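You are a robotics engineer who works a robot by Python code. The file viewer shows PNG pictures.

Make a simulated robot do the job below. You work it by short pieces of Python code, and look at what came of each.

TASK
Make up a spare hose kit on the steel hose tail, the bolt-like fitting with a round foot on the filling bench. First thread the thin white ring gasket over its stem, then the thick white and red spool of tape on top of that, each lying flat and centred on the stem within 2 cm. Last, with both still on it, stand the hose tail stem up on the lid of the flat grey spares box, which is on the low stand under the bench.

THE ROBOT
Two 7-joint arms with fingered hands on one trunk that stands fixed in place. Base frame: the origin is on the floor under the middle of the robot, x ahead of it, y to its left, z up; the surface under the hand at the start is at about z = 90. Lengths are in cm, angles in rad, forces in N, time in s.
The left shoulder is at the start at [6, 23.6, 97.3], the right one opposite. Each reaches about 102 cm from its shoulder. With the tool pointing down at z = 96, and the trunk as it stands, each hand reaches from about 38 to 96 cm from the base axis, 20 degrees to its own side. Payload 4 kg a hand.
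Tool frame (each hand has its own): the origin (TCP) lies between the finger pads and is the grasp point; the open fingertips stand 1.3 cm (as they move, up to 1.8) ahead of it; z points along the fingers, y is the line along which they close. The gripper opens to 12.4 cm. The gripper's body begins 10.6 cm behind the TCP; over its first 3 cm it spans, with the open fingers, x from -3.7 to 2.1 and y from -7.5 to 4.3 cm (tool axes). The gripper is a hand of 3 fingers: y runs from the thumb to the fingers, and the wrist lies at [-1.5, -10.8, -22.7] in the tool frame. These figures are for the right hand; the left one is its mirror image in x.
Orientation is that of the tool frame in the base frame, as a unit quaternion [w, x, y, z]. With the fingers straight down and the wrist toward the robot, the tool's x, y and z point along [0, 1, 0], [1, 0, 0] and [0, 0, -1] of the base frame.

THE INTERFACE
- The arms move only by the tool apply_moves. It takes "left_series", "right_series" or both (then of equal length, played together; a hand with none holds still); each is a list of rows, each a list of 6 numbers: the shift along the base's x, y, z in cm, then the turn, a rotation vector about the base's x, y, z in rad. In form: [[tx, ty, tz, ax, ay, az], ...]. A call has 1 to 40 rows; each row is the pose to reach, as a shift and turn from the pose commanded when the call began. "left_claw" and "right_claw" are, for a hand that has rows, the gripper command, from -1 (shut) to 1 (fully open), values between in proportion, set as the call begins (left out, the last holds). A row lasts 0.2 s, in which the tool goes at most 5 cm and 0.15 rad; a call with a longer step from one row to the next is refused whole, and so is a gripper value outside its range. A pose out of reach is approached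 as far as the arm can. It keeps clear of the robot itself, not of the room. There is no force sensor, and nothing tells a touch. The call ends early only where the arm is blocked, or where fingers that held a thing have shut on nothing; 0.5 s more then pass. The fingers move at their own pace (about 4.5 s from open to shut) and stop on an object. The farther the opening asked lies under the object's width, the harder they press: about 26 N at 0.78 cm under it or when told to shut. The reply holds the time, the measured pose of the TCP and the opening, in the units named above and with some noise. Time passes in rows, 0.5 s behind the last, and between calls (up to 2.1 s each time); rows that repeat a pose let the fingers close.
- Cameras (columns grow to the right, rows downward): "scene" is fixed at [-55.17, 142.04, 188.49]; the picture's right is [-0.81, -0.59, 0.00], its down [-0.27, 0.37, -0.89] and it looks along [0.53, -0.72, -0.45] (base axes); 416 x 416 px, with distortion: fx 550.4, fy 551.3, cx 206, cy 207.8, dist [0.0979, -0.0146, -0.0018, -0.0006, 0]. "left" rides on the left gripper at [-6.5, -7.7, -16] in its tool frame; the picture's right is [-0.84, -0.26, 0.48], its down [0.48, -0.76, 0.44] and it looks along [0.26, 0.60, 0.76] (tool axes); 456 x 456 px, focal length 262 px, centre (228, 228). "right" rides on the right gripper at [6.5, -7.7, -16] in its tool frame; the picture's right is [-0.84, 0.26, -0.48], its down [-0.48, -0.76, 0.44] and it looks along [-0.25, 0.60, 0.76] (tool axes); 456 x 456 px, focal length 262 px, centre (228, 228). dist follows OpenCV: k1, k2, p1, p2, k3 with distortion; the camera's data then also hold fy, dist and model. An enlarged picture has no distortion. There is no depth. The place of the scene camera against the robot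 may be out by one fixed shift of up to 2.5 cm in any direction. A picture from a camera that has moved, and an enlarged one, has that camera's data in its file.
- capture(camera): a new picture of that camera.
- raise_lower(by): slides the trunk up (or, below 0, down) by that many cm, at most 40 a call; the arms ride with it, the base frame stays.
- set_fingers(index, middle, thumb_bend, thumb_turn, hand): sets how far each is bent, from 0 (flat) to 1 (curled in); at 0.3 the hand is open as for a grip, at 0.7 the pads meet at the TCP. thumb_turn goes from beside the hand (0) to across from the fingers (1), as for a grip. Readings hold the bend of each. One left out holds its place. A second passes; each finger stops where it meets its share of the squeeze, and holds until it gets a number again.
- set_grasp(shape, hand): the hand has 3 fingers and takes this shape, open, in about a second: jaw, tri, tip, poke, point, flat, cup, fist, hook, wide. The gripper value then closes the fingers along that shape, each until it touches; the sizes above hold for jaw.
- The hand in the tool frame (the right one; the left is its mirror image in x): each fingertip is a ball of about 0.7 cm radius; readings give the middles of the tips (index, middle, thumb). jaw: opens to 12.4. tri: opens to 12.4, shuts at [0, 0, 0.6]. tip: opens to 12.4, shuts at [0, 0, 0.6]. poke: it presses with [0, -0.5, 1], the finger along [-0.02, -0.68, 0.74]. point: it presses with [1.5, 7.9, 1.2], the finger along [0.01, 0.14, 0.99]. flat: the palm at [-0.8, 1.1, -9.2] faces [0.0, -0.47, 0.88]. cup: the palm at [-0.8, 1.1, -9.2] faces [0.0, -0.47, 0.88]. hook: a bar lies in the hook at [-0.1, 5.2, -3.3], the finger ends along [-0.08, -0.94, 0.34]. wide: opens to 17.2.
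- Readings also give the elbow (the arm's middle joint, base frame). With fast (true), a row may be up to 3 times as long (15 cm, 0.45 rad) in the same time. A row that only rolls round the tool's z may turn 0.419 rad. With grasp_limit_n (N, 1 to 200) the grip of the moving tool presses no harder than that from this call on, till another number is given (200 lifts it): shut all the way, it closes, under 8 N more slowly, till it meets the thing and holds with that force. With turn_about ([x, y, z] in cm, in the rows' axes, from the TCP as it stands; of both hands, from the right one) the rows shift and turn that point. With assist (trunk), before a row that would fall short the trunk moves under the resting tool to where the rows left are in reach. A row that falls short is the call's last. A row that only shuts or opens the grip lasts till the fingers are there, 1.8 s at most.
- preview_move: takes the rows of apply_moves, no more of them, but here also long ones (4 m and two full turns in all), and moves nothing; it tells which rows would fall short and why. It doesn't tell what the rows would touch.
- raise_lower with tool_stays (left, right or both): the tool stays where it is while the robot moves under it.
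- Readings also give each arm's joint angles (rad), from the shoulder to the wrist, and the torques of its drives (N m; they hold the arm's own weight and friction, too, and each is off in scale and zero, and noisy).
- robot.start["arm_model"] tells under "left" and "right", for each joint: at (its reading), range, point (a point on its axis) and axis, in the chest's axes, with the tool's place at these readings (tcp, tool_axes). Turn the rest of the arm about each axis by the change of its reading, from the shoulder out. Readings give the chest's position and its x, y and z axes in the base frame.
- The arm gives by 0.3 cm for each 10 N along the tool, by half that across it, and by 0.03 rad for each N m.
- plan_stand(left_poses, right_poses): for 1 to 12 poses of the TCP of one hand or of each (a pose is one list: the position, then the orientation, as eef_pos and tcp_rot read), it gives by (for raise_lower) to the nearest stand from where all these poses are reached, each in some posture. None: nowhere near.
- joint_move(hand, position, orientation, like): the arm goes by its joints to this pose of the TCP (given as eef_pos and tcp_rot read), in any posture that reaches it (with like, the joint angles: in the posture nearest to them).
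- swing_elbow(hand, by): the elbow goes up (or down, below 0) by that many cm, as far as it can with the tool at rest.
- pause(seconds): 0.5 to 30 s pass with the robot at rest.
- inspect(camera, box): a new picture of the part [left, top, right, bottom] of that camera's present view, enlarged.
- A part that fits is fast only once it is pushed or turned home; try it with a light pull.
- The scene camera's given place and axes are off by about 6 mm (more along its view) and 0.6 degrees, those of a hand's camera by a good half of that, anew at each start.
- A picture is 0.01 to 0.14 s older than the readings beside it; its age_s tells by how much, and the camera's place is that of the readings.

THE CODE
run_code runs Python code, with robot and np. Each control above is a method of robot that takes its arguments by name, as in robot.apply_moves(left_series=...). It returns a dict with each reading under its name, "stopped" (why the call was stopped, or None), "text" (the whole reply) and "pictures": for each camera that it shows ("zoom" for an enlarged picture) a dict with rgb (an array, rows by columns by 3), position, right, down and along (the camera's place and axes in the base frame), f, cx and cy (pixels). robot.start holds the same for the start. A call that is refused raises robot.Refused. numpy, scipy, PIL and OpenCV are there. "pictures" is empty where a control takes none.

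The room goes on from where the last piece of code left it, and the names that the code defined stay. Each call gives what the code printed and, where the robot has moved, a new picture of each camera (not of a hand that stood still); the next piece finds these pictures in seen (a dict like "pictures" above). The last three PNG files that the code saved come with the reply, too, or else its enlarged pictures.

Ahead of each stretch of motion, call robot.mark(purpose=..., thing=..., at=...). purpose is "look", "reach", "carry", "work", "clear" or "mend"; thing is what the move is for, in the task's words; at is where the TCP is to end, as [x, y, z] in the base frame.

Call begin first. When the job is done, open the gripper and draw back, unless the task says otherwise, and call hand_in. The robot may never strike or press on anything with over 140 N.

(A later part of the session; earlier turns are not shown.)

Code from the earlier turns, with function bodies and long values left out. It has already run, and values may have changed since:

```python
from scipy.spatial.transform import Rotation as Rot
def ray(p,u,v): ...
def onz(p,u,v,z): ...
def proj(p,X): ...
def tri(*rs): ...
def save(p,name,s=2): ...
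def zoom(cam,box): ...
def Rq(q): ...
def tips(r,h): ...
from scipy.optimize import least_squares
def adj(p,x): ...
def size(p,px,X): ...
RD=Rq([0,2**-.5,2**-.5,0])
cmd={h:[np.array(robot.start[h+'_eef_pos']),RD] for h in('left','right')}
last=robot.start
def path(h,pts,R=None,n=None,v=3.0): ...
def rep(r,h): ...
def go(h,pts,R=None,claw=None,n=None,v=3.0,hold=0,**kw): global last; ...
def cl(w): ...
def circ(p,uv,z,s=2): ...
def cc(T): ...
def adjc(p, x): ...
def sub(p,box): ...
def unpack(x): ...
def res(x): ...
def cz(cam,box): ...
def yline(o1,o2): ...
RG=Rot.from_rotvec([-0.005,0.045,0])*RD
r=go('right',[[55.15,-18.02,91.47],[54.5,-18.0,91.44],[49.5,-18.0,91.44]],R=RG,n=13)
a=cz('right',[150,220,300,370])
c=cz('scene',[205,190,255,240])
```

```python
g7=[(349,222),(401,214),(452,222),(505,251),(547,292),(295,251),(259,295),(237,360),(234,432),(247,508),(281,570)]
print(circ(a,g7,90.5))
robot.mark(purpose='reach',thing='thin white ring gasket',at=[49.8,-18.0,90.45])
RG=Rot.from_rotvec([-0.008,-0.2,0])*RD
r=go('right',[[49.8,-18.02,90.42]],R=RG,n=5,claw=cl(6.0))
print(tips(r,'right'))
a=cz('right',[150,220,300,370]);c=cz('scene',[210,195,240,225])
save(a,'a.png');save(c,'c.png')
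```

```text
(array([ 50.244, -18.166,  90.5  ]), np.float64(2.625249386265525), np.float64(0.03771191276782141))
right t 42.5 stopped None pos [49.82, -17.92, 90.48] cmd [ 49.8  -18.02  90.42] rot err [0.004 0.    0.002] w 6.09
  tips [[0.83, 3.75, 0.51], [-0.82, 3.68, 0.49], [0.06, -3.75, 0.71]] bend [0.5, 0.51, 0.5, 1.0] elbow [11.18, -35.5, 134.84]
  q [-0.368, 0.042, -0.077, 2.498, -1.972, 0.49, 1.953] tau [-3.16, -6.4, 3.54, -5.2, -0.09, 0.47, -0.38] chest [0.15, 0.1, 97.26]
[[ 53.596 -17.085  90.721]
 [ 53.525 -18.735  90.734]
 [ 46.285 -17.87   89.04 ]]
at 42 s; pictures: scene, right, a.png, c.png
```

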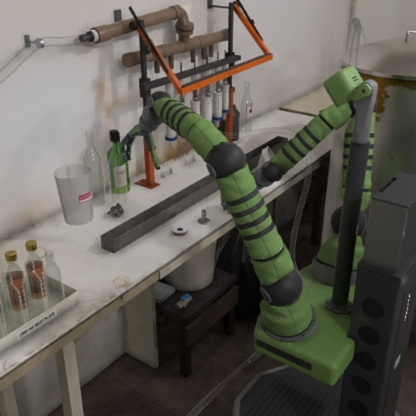

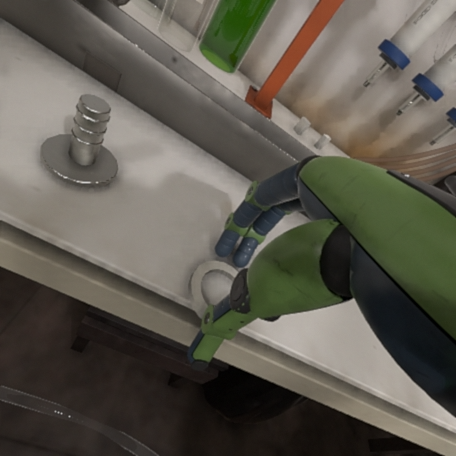

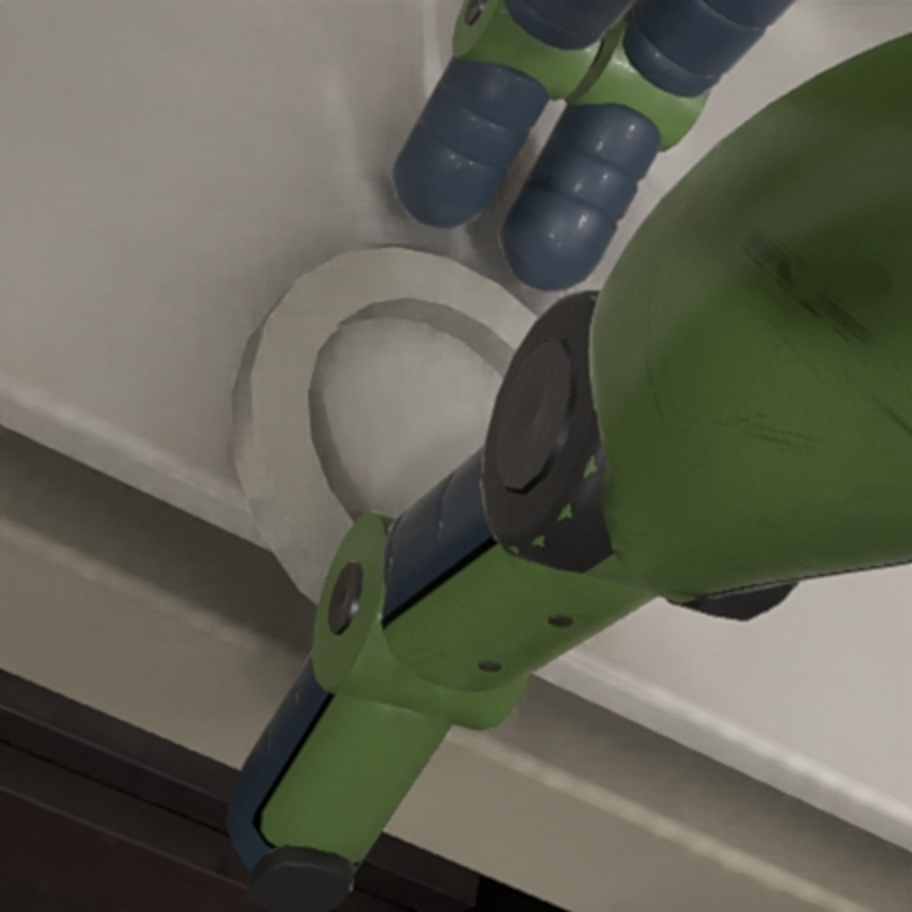

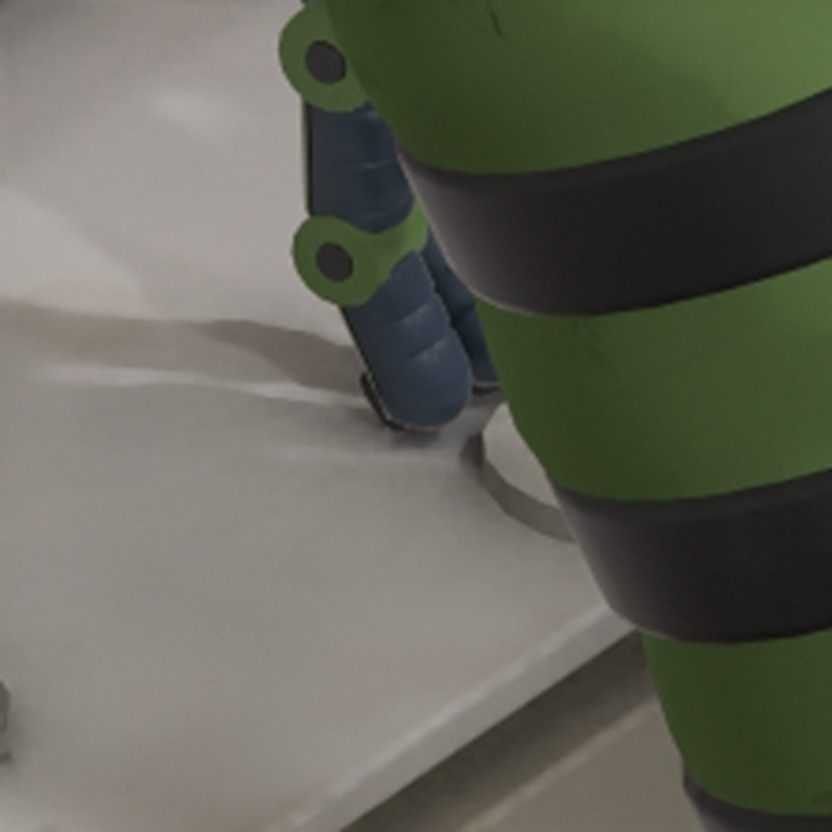

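```python
r=go('right',[[49.8,-18.05,90.46]],n=1,hold=1,claw=cl(4.6),grasp_limit_n=4)
print(tips(r,'right'))
a=cz('right',[150,220,300,370]);c=cz('scene',[210,195,240,225])
save(a,'a.png');save(c,'c.png')
```

```text
right t 43.5 stopped None pos [49.86, -17.91, 90.62] cmd [ 49.8  -18.05  90.46] rot err [ 0.001 -0.003  0.002] w 5.2
  tips [[0.84, 3.27, 0.54], [-0.86, 3.32, 0.44], [-0.01, -3.23, 0.79]] bend [0.53, 0.53, 0.54, 1.0] elbow [11.18, -35.5, 134.84]
  q [-0.368, 0.04, -0.075, 2.499, -1.976, 0.494, 1.958] tau [-3.1, -6.35, 3.15, -4.91, -0.09, 0.21, -0.34] chest [0.15, 0.1, 97.26]
[[ 53.171 -17.067  90.743]
 [ 53.201 -18.766  90.863]
 [ 46.855 -17.932  89.196]]
at 44 s; pictures: scene, right, a.png, c.png
```

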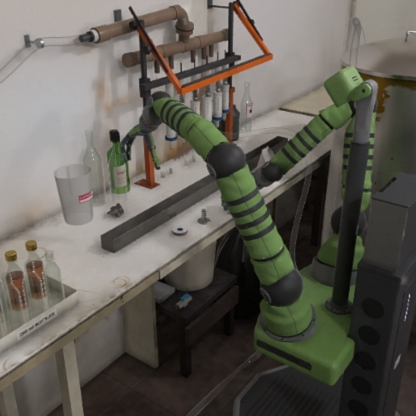

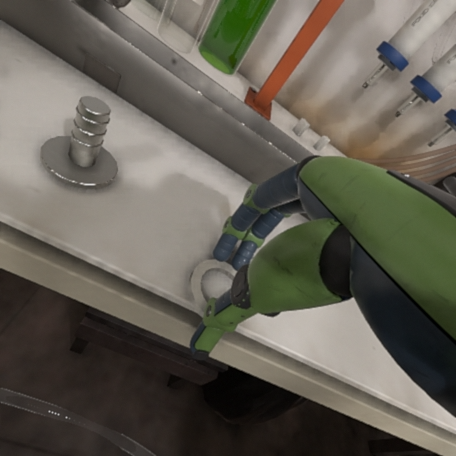

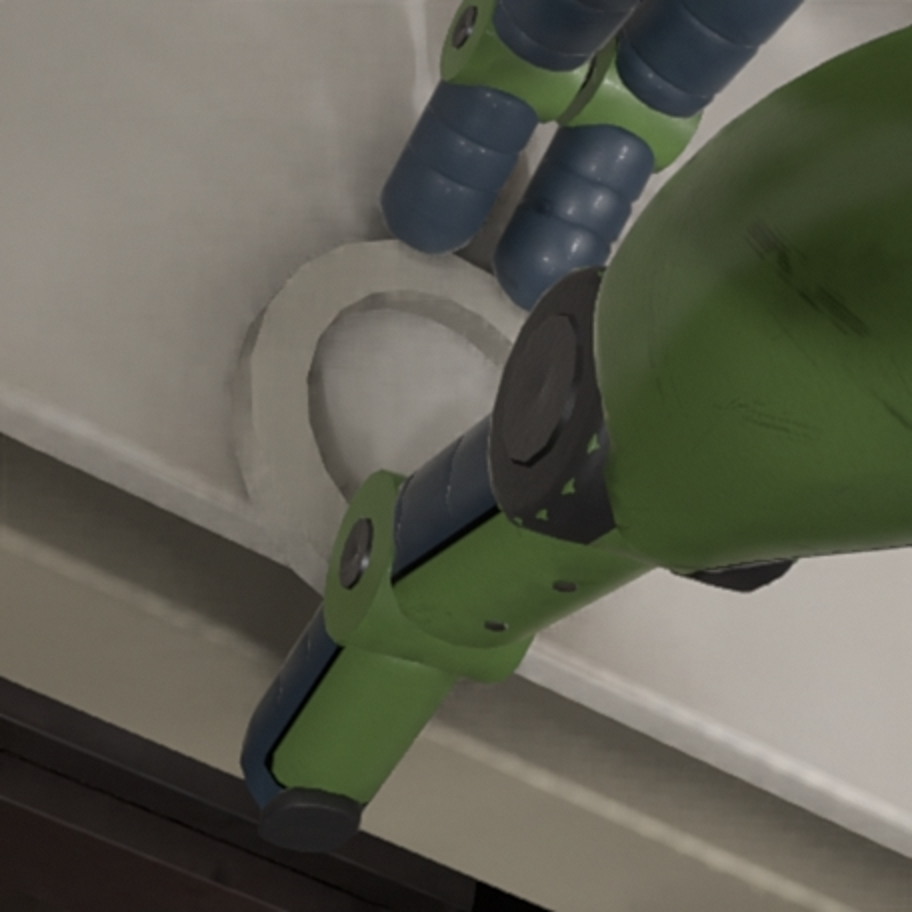

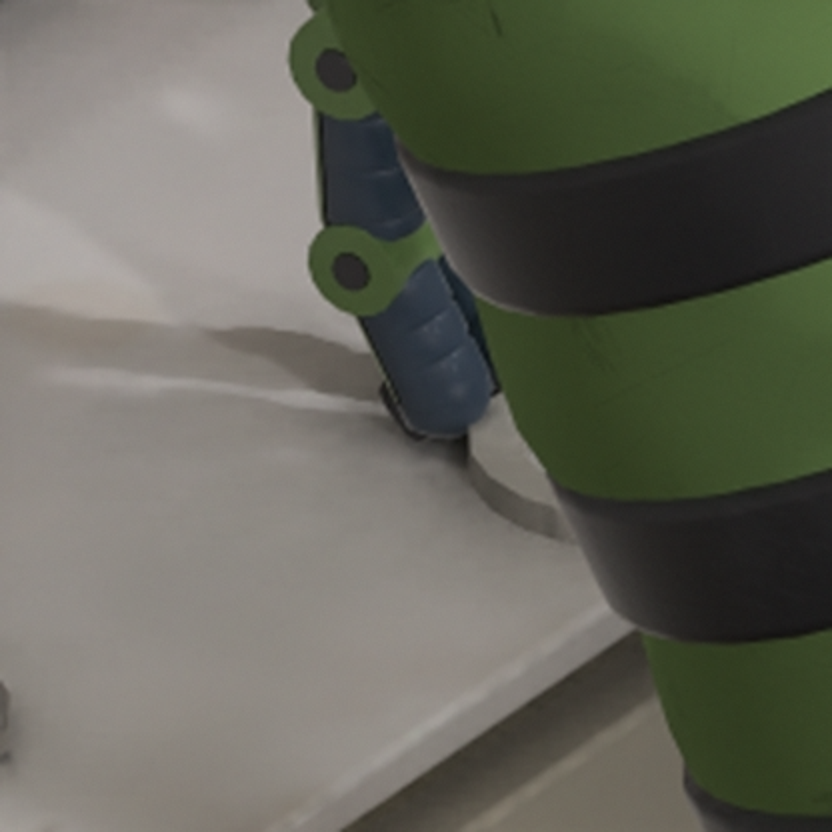

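```python
a_before=a
robot.mark(purpose='carry',thing='thin white ring gasket',at=[54.5,-4.8,92.3])
r=go('right',[[49.8,-18.05,91.5]],n=3)
print(tips(r,'right'))
a=cz('right',[150,220,300,370]);c=cz('scene',[210,195,240,225])
save(a,'a.png');save(c,'c.png')
```

```text
right t 44.7 stopped None pos [49.58, -18.06, 91.48] cmd [ 49.8  -18.05  91.5 ] rot err [0.001 0.    0.001] w 4.78
  tips [[0.79, 3.03, 0.39], [-0.86, 3.32, 0.44], [-0.14, -3.05, 0.73]] bend [0.55, 0.53, 0.55, 1.0] elbow [10.51, -35.96, 135.27]
  q [-0.374, 0.019, -0.072, 2.487, -1.902, 0.487, 1.883] tau [-3.41, -6.75, 3.46, -6.46, -0.05, 0.53, -0.41] chest [0.16, 0.1, 97.26]
[[ 52.627 -17.266  91.693]
 [ 52.922 -18.916  91.714]
 [ 46.736 -18.211  90.16 ]]
at 45 s; pictures: scene, right, a.png, c.png
```

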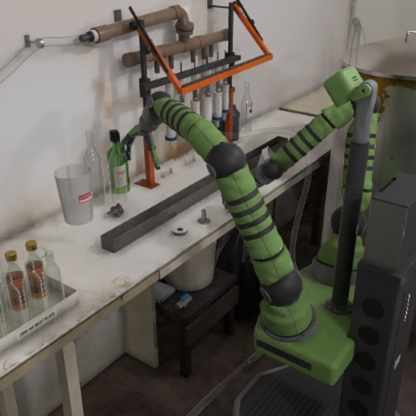

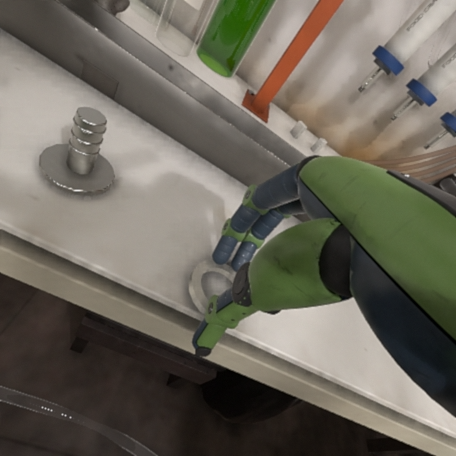

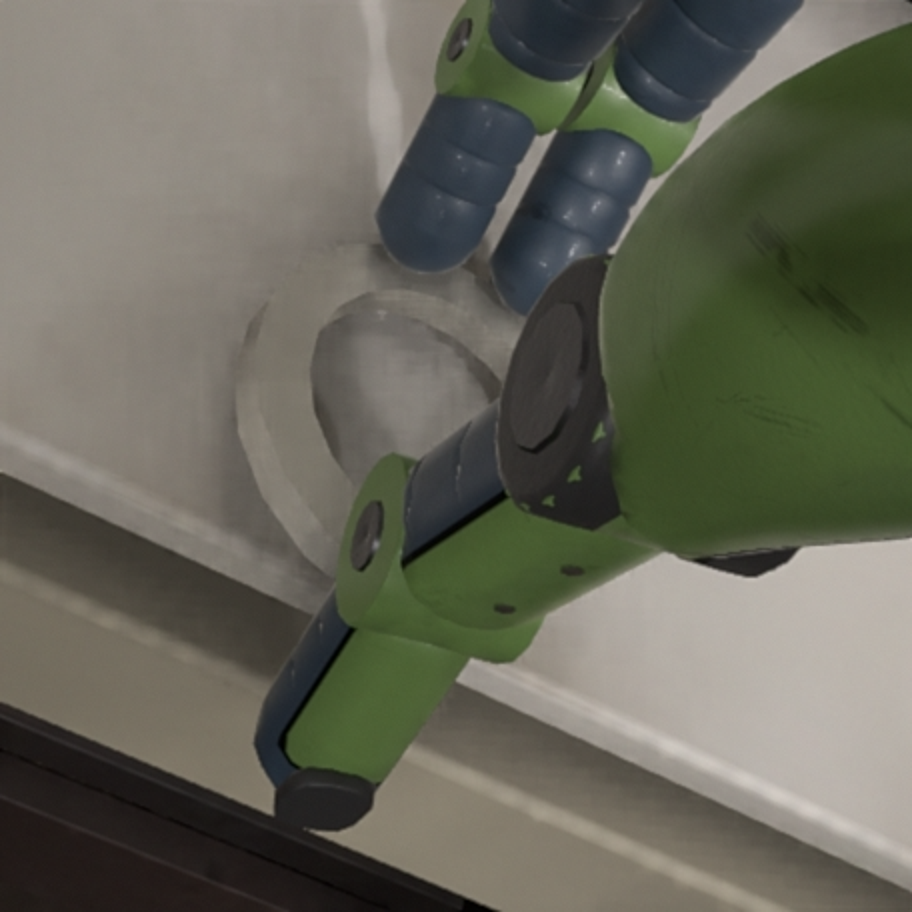

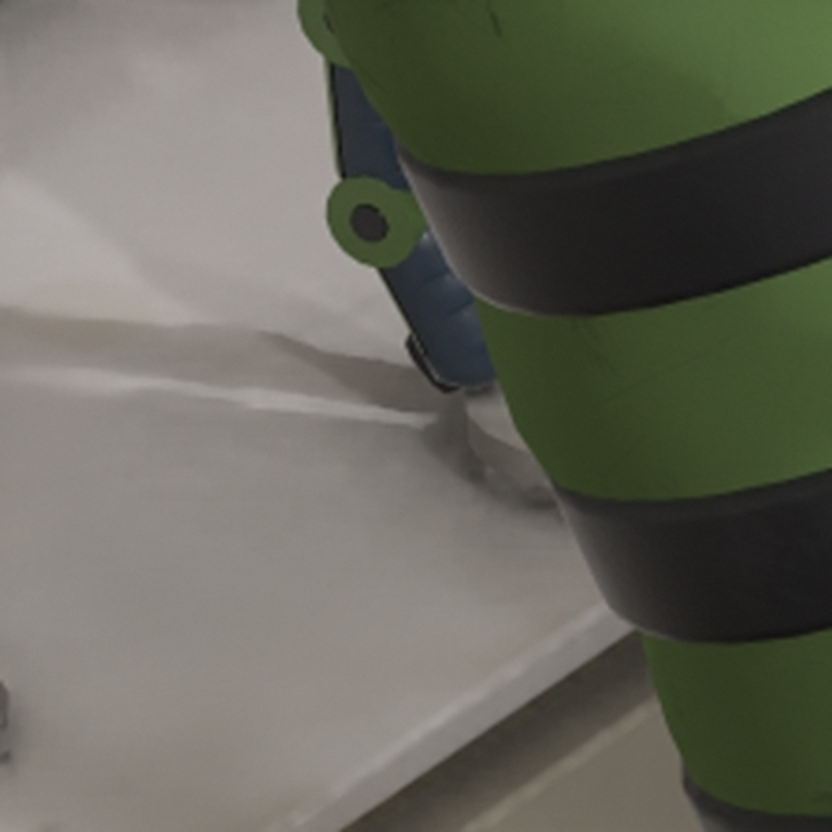

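```python
def enh(p,name,lo=None,hi=None,s=2):
    g=p['rgb'].astype(float);lo=np.percentile(g,5) if lo is None else lo;hi=np.percentile(g,99) if hi is None else hi
    save(np.clip((g-lo)/(hi-lo)*255,0,255).astype(np.uint8),name,s)
a=cz('right',[180,248,256,324]);c=cz('scene',[218,200,238,220])
enh(a,'a.png',70,160);enh(c,'c.png',60,170)
```

```text
at 45 s; pictures: a.png, c.png
```

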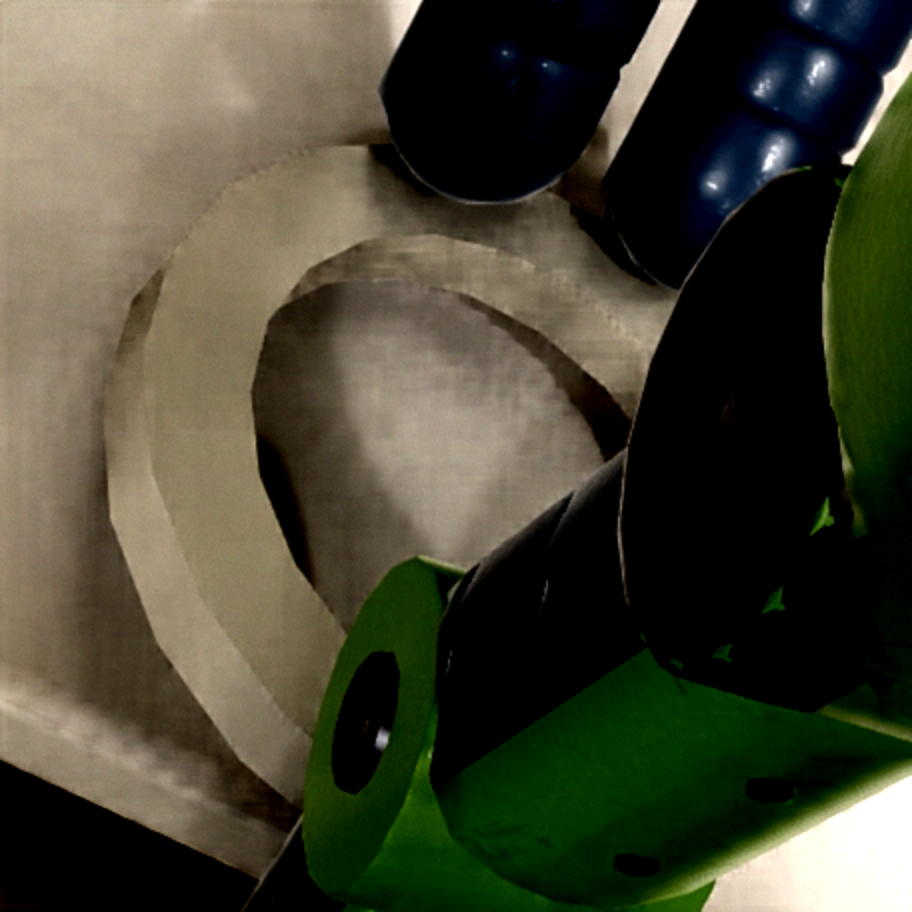

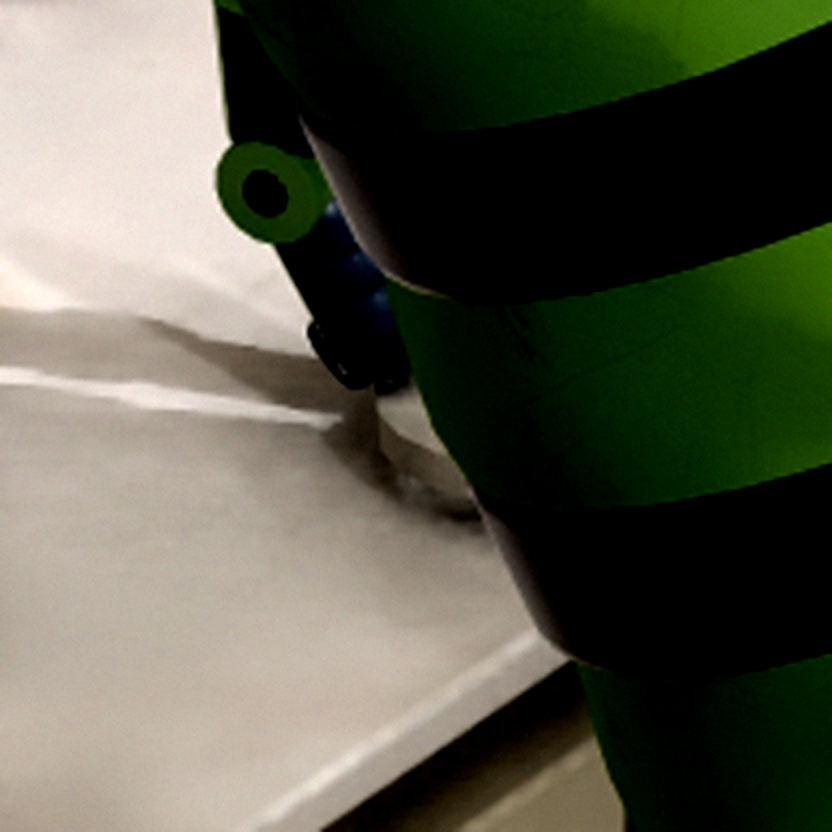

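```python
def ringfit(obs,x0,fixR=None):
    # obs: (pic, uv list, radius, depth below top)
    def rs(x):
        n=np.array([x[3],x[4],1.]);n/=np.linalg.norm(n);out=[]
        for p,uv,R,dz in obs:
            C=x[:3]-n*dz
            for u,v in uv:
                o,dd=ray(p,u/2,v/2);P=o+dd*((C-o)@n)/(dd@n);out.append(np.linalg.norm(P-C)-R)
        return np.array(out)
    s=least_squares(rs,np.r_[x0,0,0]);return s.x,np.std(s.fun)
o_top=[(390,143),(320,149),(232,184),(170,258),(143,360),(153,478),(200,600),(287,712),(560,197)]
i_top=[(436,235),(366,241),(310,269),(268,322),(252,392),(261,476),(295,563),(520,258),(608,305)]
o_bot=[(133,302),(105,402),(112,520),(157,642),(238,756)]
x,e=ringfit([(a,o_top,2.52,0),(a,i_top,1.8,0),(a,o_bot,2.52,.5),(c,[(375,400),(381,423),(412,445),(448,458)],2.52,0)],[50.5,-18,91.3]);print(x,e)
n=np.array([x[3],x[4],1]);n/=np.linalg.norm(n)
for T in tips(r,'right'):
    dlt=T-x[:3];h=dlt@n;print('above',h,'gap',np.linalg.norm(dlt-h*n)-2.5)
print(ringfit([(a_before,[(395,239),(345,243),(300,265),(268,305),(252,360),(254,430)],2.52,0),(a_before,[(410,290),(372,294),(340,310),(317,340),(307,380),(310,425),(328,472),(450,300),(495,327)],1.8,0)],[50.3,-18,90.5]))
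```

```text
[ 50.599 -18.208  91.18    0.099   0.026] 0.01415612648701422
above 0.7349537807641598 gap -0.32690446903231507
above 0.7422122529977816 gap -0.12677624228923312
above -1.395516301487219 gap 1.243796325513229
(array([ 50.243, -18.096,  90.511,   0.004,  -0.01 ]), np.float64(0.00683326678656106))
at 45 s; pictures: none, as the robot has not moved
```

```python
Rt=Rq(r['right_tcp_rot']);g_tool=Rt.inv().apply(x[:3]-r['right_eef_pos']);n_tool=Rt.inv().apply(n);print(g_tool,n_tool)
r=go('right',[[50.0,-17.8,92.7],[53.2,-14.5,93.2]],n=7)
print(tips(r,'right'))
a=cz('right',[180,248,256,324]);c=cz('scene',[195,185,245,235])
save(a,'a.png');save(c,'c.png')
```

```text
[-0.147  0.939  0.497] [ 0.018  0.294 -0.956]
right t 46.5 stopped None pos [53.03, -14.31, 93.3] cmd [ 53.2 -14.5  93.2] rot err [0.001 0.    0.001] w 4.68
  tips [[0.79, 2.97, 0.51], [-0.84, 2.99, 0.58], [0.03, -3.12, 0.81]] bend [0.55, 0.55, 0.54, 1.0] elbow [13.45, -33.81, 134.94]
  q [-0.414, 0.108, -0.03, 2.358, -1.738, 0.525, 1.773] tau [-3.71, -8.63, 3.51, -6.79, -0.27, 0.37, -0.33] chest [0.17, 0.11, 97.26]
[[ 56.042 -13.517  93.384]
 [ 56.076 -15.148  93.331]
 [ 50.133 -14.292  91.887]]
at 47 s; pictures: scene, right, a.png, c.png
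```

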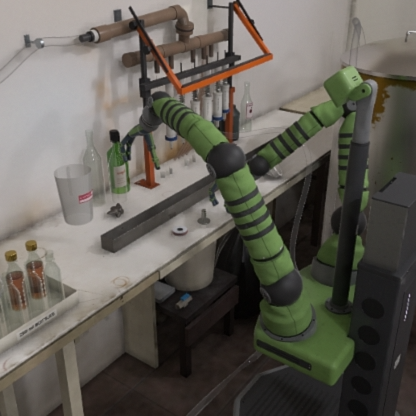

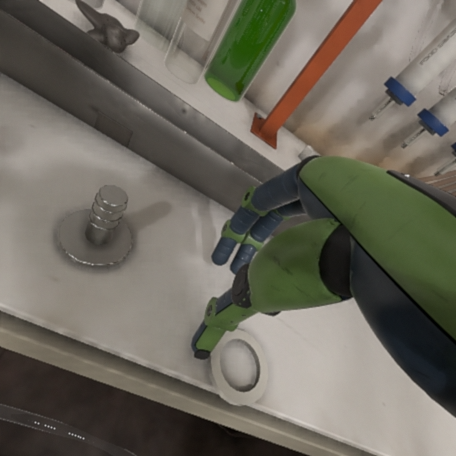

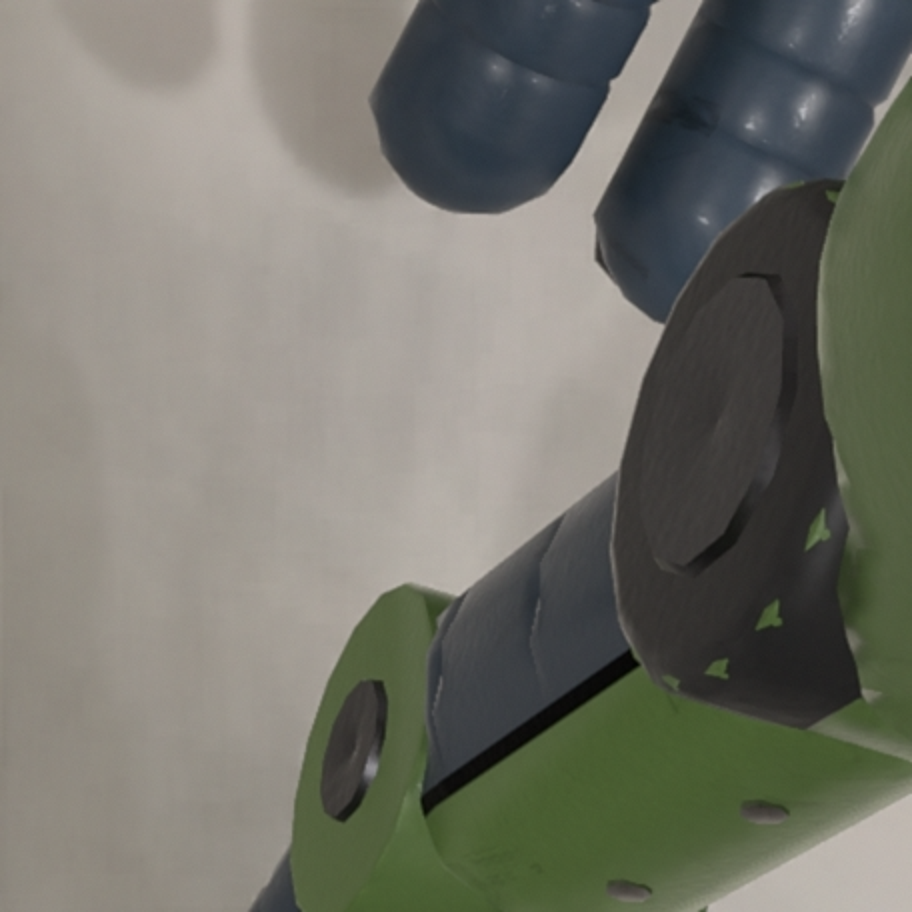

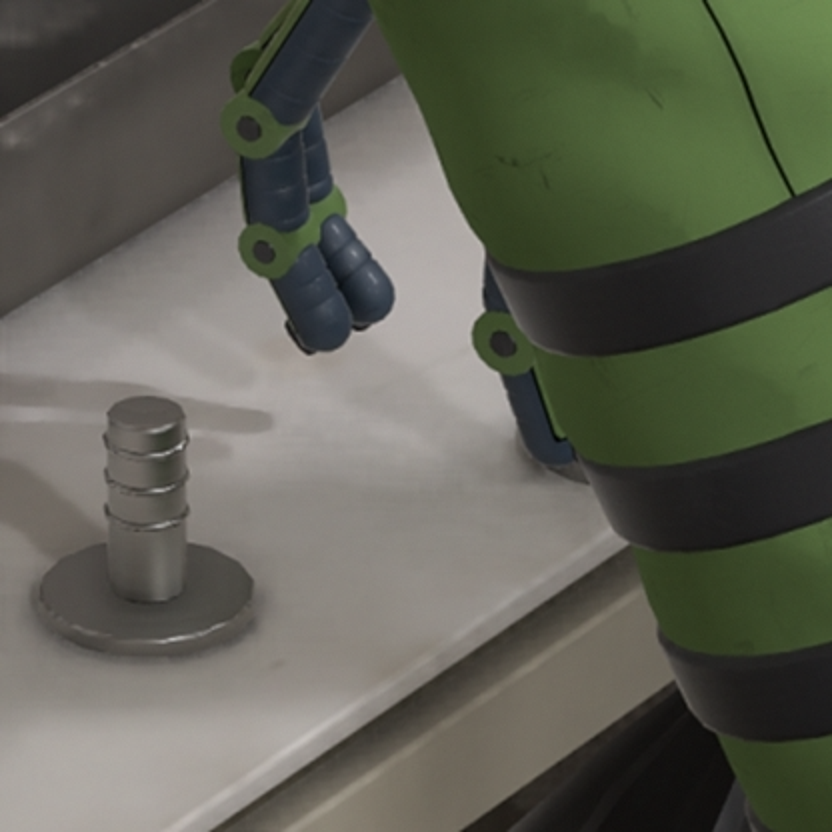

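```python
a=cz('right',[195,320,290,415]);enh(a,'a.png',60,200)
```

```text
at 47 s; pictures: a.png
```

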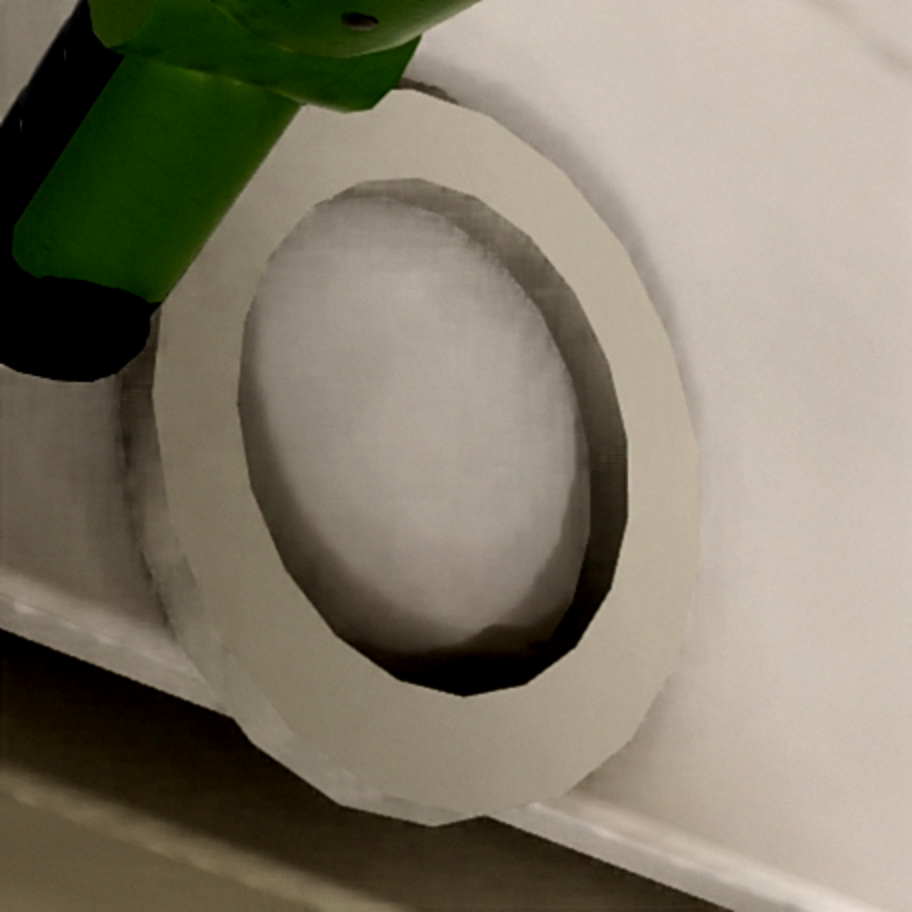

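```python
gi=[(417,178),(362,181),(310,206),(268,258),(244,325),(238,402),(252,490),(286,570),(336,634),(398,680),(464,696),(526,684),(577,647),(611,588),(628,513),(627,437),(608,360),(574,292),(528,236),(473,197)]
gc=circ(a,gi,90.5);print(gc)
def go2(L,Rr,n,**kw):
    global last
    k={};new={}
    for h,spec in (('left',L),('right',Rr)):
        rows,p,R=path(h,spec['pts'],spec.get('R'),n)
        k[h+'_series']=rows.tolist();new[h]=[p,R]
        if spec.get('claw') is not None:k[h+'_claw']=float(spec['claw'])
    last=robot.apply_moves(**k,**kw);cmd.update(new)
    rep(last,'left');rep(last,'right')
    if last['stopped']: print(last['text'])
    return last
gx,gy=gc[0][:2]
robot.mark(purpose='mend',thing='thin white ring gasket',at=[gx-0.4,gy,90.5])
RG=Rot.from_rotvec([0.0,-0.21,0])*RD
r=go2(dict(pts=[[57.2,12.5,106]],claw=cl(8.2)),dict(pts=[[gx-0.25,gy+0.2,92.9],[gx-0.3,gy-0.05,92.0],[gx-0.3,gy-0.05,90.6]],R=RG,claw=cl(6.1)),n=10,grasp_limit_n=10)
print(tips(r,'right'))
a=cz('right',[150,220,300,370]);c=cz('scene',[214,194,250,230])
save(a,'a.png');save(c,'c.png')
```

```text
(array([ 50.694, -18.372,  90.5  ]), np.float64(1.811441859064488), np.float64(0.004759916432183721))
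left t 49.5 stopped None pos [57.26, 12.46, 105.98] cmd [ 57.2  12.5 106. ] rot err [0. 0. 0.] w 8.1
  tips [[-0.77, 4.79, 0.59], [0.89, 4.77, 0.55], [0.1, -4.87, 0.52]] bend [0.44, 0.44, 0.44, 0.99] elbow [14.48, 32.81, 135.04]
  q [-0.494, 0.147, -0.04, 1.869, -0.791, 0.791, 0.815] tau [-4.66, -12.51, 3.15, -9.48, -0.53, -0.39, 0.01] chest [0.13, 0.11, 97.26]
right t 49.5 stopped None pos [50.39, -18.41, 90.59] cmd [ 50.394 -18.422  90.6  ] rot err [ 0.004 -0.001  0.003] w 6.04
  tips [[0.82, 3.8, 0.51], [-0.97, 3.71, 0.49], [-0.01, -3.79, 0.68]] bend [0.5, 0.5, 0.5, 1.0] elbow [11.57, -35.72, 134.92]
  q [-0.344, 0.044, -0.08, 2.491, -2.025, 0.473, 1.99] tau [-3.47, -8.12, 3.47, -6.07, -0.18, 0.54, -0.35] chest [0.13, 0.11, 97.26]
[[ 54.21  -17.579  90.891]
 [ 54.123 -19.369  90.885]
 [ 46.827 -18.426  89.131]]
at 50 s; pictures: scene, right, left, a.png, c.png
```

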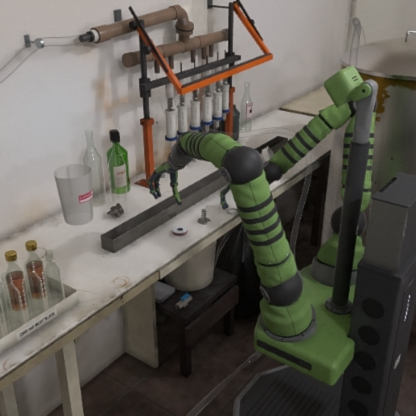

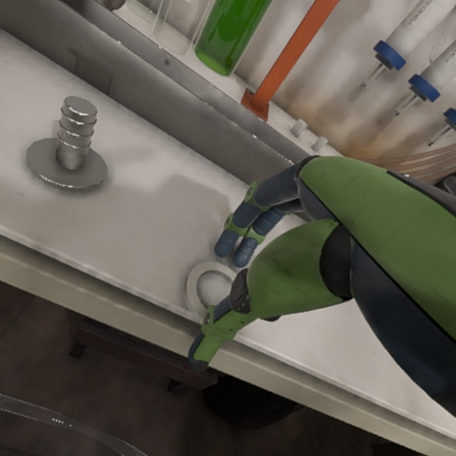

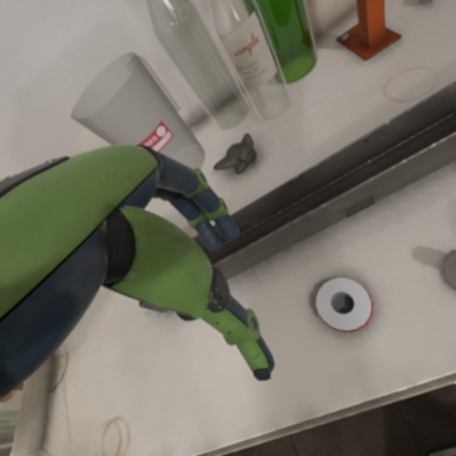

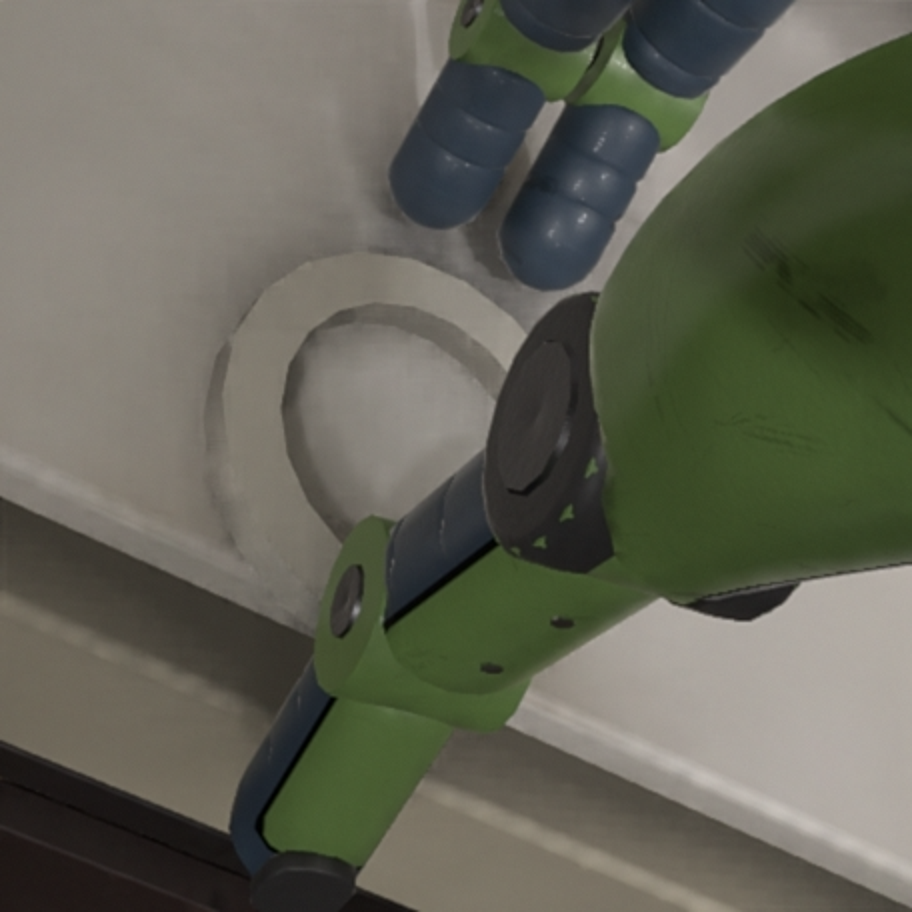

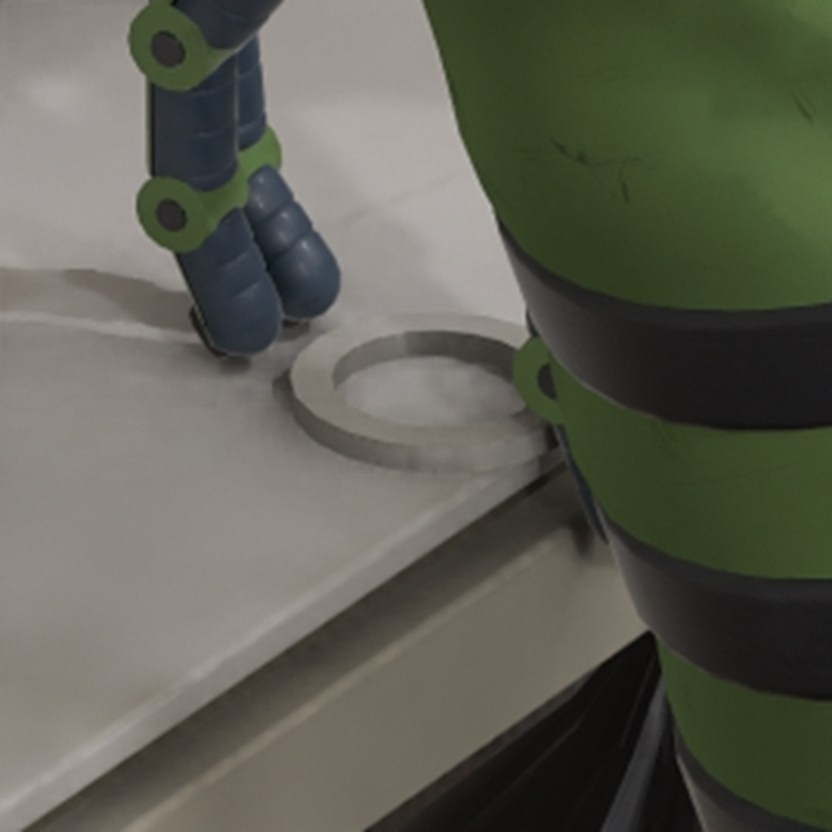

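```python
print(onz(c,437/2,378/2,90.5))
AM=robot.start['arm_model']
def fk(h,q,chest):
    m=AM[h];R=np.eye(3);t=np.zeros(3);pts=[]
    for i in range(7):
        p=R@np.array(m['point'][i])+t;ax=R@np.array(m['axis'][i]);pts.append(p)
        Ri=Rot.from_rotvec(ax/np.linalg.norm(ax)*(q[i]-m['at'][i])).as_matrix()
        R=Ri@R;t=Ri@(t-p)+p
    return R@np.array(m['tcp'])+t+chest,Rot.from_matrix(R@np.array(m['tool_axes']).T),np.array(pts)+chest
def ik(h,P,Rw,q0,chest,w=0.3):
    lo,hi=np.array(AM[h]['range']).T;q0=np.clip(q0,lo+1e-3,hi-1e-3)
    def f(q):
        p,R,_=fk(h,q,chest);return np.r_[p-P,30*(R*Rw.inv()).as_rotvec(),w*(q-q0)]
    s=least_squares(f,q0,bounds=(lo,hi));return s.x,np.linalg.norm(s.fun[:6])
RG2=Rot.from_rotvec([0,-0.44,0])*RD
fing=np.array([0,3.75,0.5])
Pt=np.array([53.05,-18.3,90.72])-RG2.apply(fing);print(Pt)
for dz in (0,-8,-12,-16,-20):
    q,e=ik('right',Pt,RG2,np.array(r['right_joint angles']),np.array([0.13,0.1,97.26+dz]));print(dz,q,round(e,2),fk('right',q,np.array([0.13,0.1,97.26+dz]))[2][3])
rows,_,_=path('right',[Pt],RG2,5);print(robot.preview_move(right_series=rows.tolist())['text'])
```

```text
[ 50.671 -18.233  90.5  ]
[ 49.444 -18.3    89.575]
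0 [-0.371  0.095 -0.111  2.566 -2.436  0.652  2.389] 3.04 [ 13.169 -34.628 134.966]
-8 [-0.398 -0.124 -0.041  2.566 -2.154  0.587  2.102] 0.16 [  4.983 -37.623 126.637]
-12 [-0.389 -0.196  0.012  2.504 -1.919  0.551  1.866] 0.0 [  2.259 -38.391 122.165]
-16 [-0.414 -0.246  0.031  2.427 -1.675  0.551  1.616] 0.01 [  0.448 -39.076 117.651]
-20 [-0.488 -0.278  0.005  2.341 -1.472  0.597  1.398] 0.01 [ -0.431 -40.019 113.085]
right hand would fall short: row 3, 4, 5 (row 3: joint 4 at its end (1 is at the shoulder); short by 0.4 cm and 0.07 rad; the last pose is in reach with the trunk moved by -10.0 cm; with assist the robot looks for a place from which the rows are in reach)
right fingertips at the last pose, as now bent (base frame): [[53.1, -17.4, 90.8], [53.0, -19.1, 90.7], [46.3, -18.2, 87.3]]
at 50 s; pictures: scene
```

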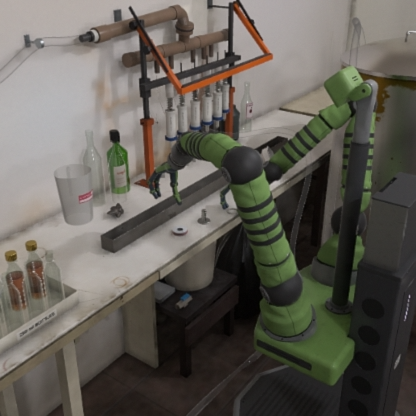

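```python
robot.mark(purpose='reach',thing='thin white ring gasket',at=[49.45,-18.25,89.6])
r=robot.raise_lower(by=-15,tool_stays='both');rep(r,'left');rep(r,'right');print(tips(r,'right'))
for h in cmd: cmd[h]=[np.array(r[h+'_eef_pos']),cmd[h][1]]
Pt=np.array([53.1,-18.22,90.8])-RG2.apply(fing)
r=go('right',[Pt],R=RG2,n=6)
print(tips(r,'right'))
a=cz('right',[150,220,300,370]);c=cz('scene',[216,194,252,230])
save(a,'a.png');save(c,'c.png')
```

```text
left t 52.5 stopped None pos [57.12, 12.43, 106.14] cmd [ 57.2  12.5 106. ] rot err [0. 0. 0.] w 8.1
  tips [[-0.77, 4.79, 0.59], [0.89, 4.77, 0.55], [0.1, -4.87, 0.52]] bend [0.44, 0.44, 0.44, 0.99] elbow [14.38, 31.81, 120.25]
  q [-0.543, 0.155, 0.014, 1.473, -0.649, 1.152, 0.6] tau [-3.99, -11.74, 2.92, -9.1, -0.65, -0.64, 0.1] chest [0.12, 0.04, 82.31]
right t 52.5 stopped None pos [50.37, -18.43, 90.62] cmd [ 50.394 -18.422  90.6  ] rot err [ 0.004 -0.001  0.   ] w 6.04
  tips [[0.82, 3.8, 0.51], [-0.97, 3.71, 0.49], [-0.01, -3.79, 0.68]] bend [0.5, 0.5, 0.5, 1.0] elbow [3.54, -38.33, 119.13]
  q [-0.468, -0.164, -0.042, 2.238, -1.124, 0.613, 1.079] tau [-2.74, -4.69, 4.13, -7.52, -0.17, -0.2, -0.4] chest [0.12, 0.04, 82.31]
[[ 54.192 -17.61   90.921]
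 [ 54.101 -19.4    90.914]
 [ 46.807 -18.435  89.161]]
right t 54.3 stopped None pos [49.7, -18.18, 89.64] cmd [ 49.494 -18.22   89.655] rot err [ 0.001 -0.006  0.003] w 6.04
  tips [[0.82, 3.8, 0.51], [-0.88, 3.83, 0.48], [-0.01, -3.79, 0.68]] bend [0.5, 0.5, 0.5, 1.0] elbow [0.93, -39.25, 118.68]
  q [-0.421, -0.236, 0.024, 2.447, -1.738, 0.557, 1.682] tau [-2.06, -2.62, 3.14, -7.42, -0.34, 0.39, -0.34] chest [0.11, 0.04, 82.3]
[[ 53.346 -17.35   90.82 ]
 [ 53.365 -19.05   90.859]
 [ 46.574 -18.198  87.391]]
at 54 s; pictures: scene, right, a.png, c.png
```

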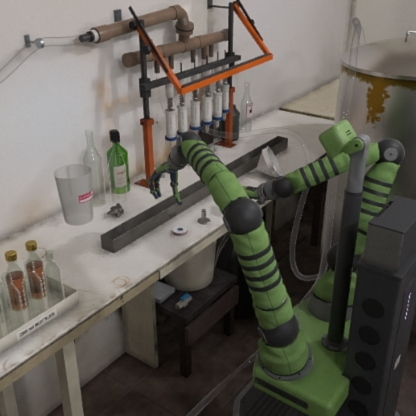

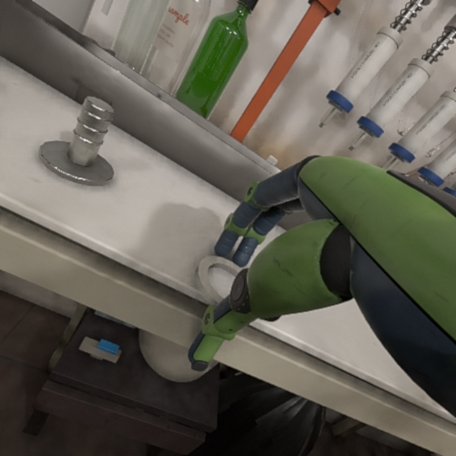

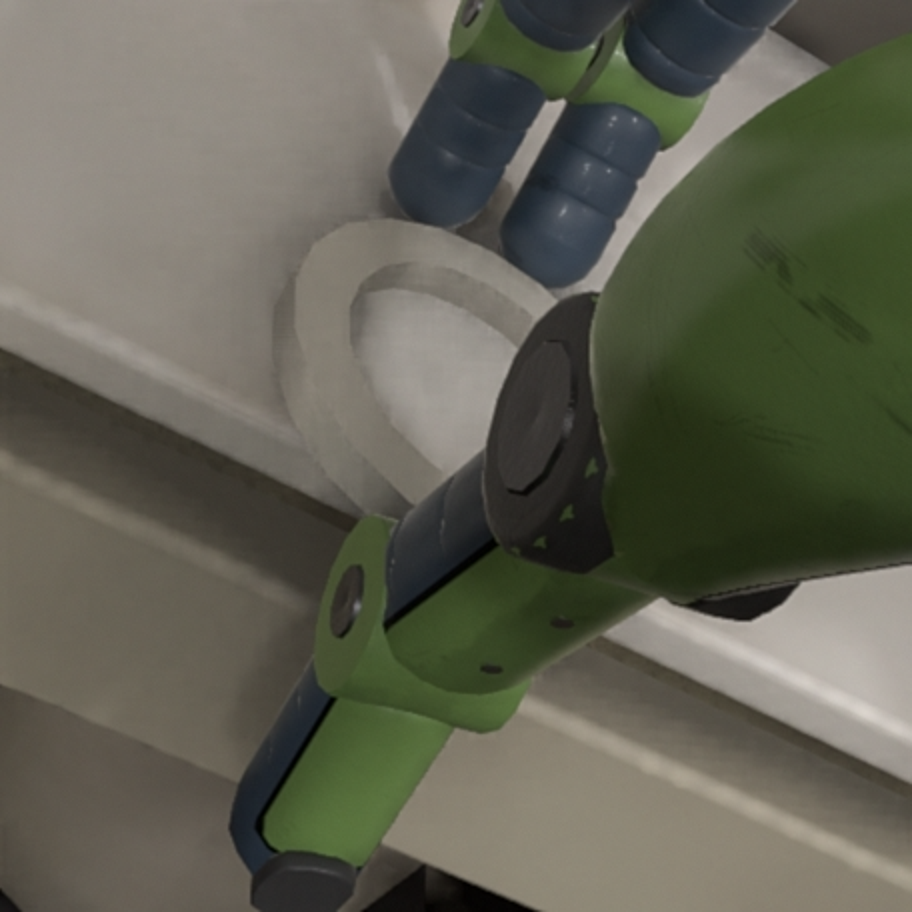

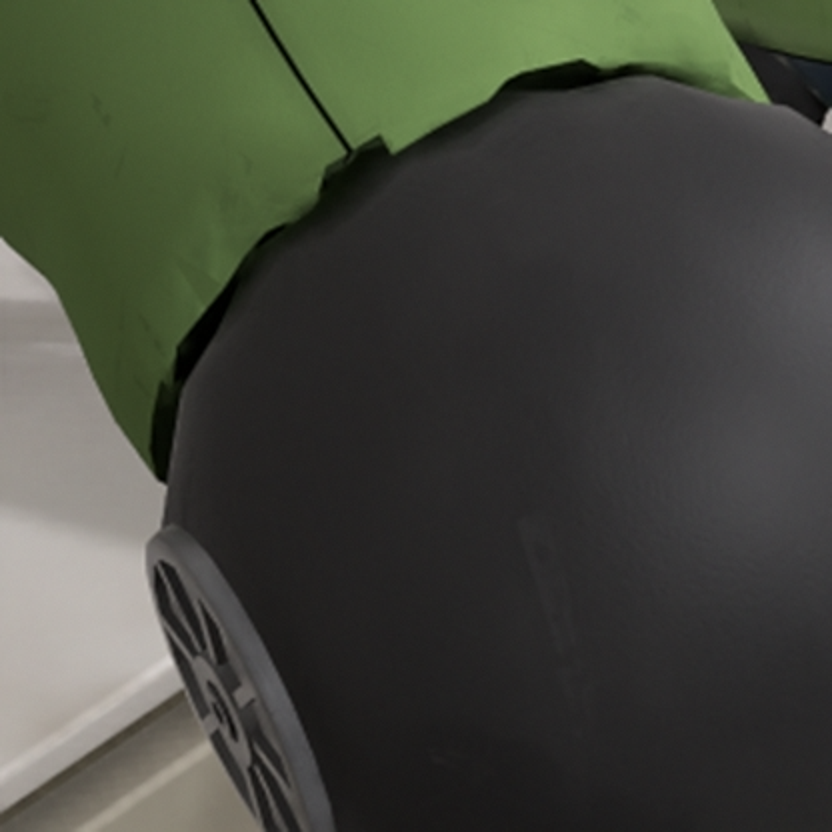

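```python
ST1=cz('right',[30,280,230,480-24]) if False else cz('right',[40,280,216,456]);ST1z=cz('right',[64,310,140,386])
p0=cmd['right'][0]
r=go('right',[p0+[-0.35,-0.03,-0.03],p0+[-0.4,-0.1,-0.75]],n=4,grasp_limit_n=3)
print(tips(r,'right'))
r=robot.set_fingers(thumb_bend=0.58,hand='right');rep(r,'right');print(tips(r,'right'))
a=cz('right',[170,225,280,335])
save(a,'a.png');enh(ST1,'b.png',0,130);enh(ST1z,'c.png',0,150)
```

```text
right t 55.6 stopped None pos [49.18, -18.27, 89.45] cmd [ 49.094 -18.32   88.905] rot err [ 0.001 -0.021  0.002] w 6.29
  tips [[0.76, 3.92, 0.47], [-0.95, 4.0, 0.52], [-0.01, -3.79, 0.68]] bend [0.49, 0.49, 0.5, 1.0] elbow [0.59, -39.43, 118.65]
  q [-0.424, -0.248, 0.023, 2.473, -1.789, 0.56, 1.733] tau [0.02, 1.81, 0.89, -1.63, 0.87, 0.19, -0.45] chest [0.08, 0.06, 82.31]
[[ 52.899 -17.505  90.773]
 [ 52.996 -19.215  90.762]
 [ 46.088 -18.283  87.156]]
right t 56.9 stopped None pos [49.02, -18.25, 89.42] cmd [ 49.094 -18.32   88.905] rot err [ 0.001 -0.018  0.002] w 5.58
  tips [[0.76, 4.09, 0.47], [-0.88, 4.12, 0.42], [0.11, -3.02, 0.74]] bend [0.48, 0.48, 0.56, 1.0] elbow [0.49, -39.13, 118.37]
  q [-0.424, -0.248, 0.023, 2.475, -1.789, 0.56, 1.733] tau [-0.22, 2.02, 1.34, -3.66, 0.64, 0.3, -0.48] chest [0.07, 0.05, 82.31]
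[[ 52.895 -17.485  90.808]
 [ 52.903 -19.125  90.864]
 [ 46.638 -18.142  87.421]]
at 57 s; pictures: scene, right, a.png, b.png, c.png
```

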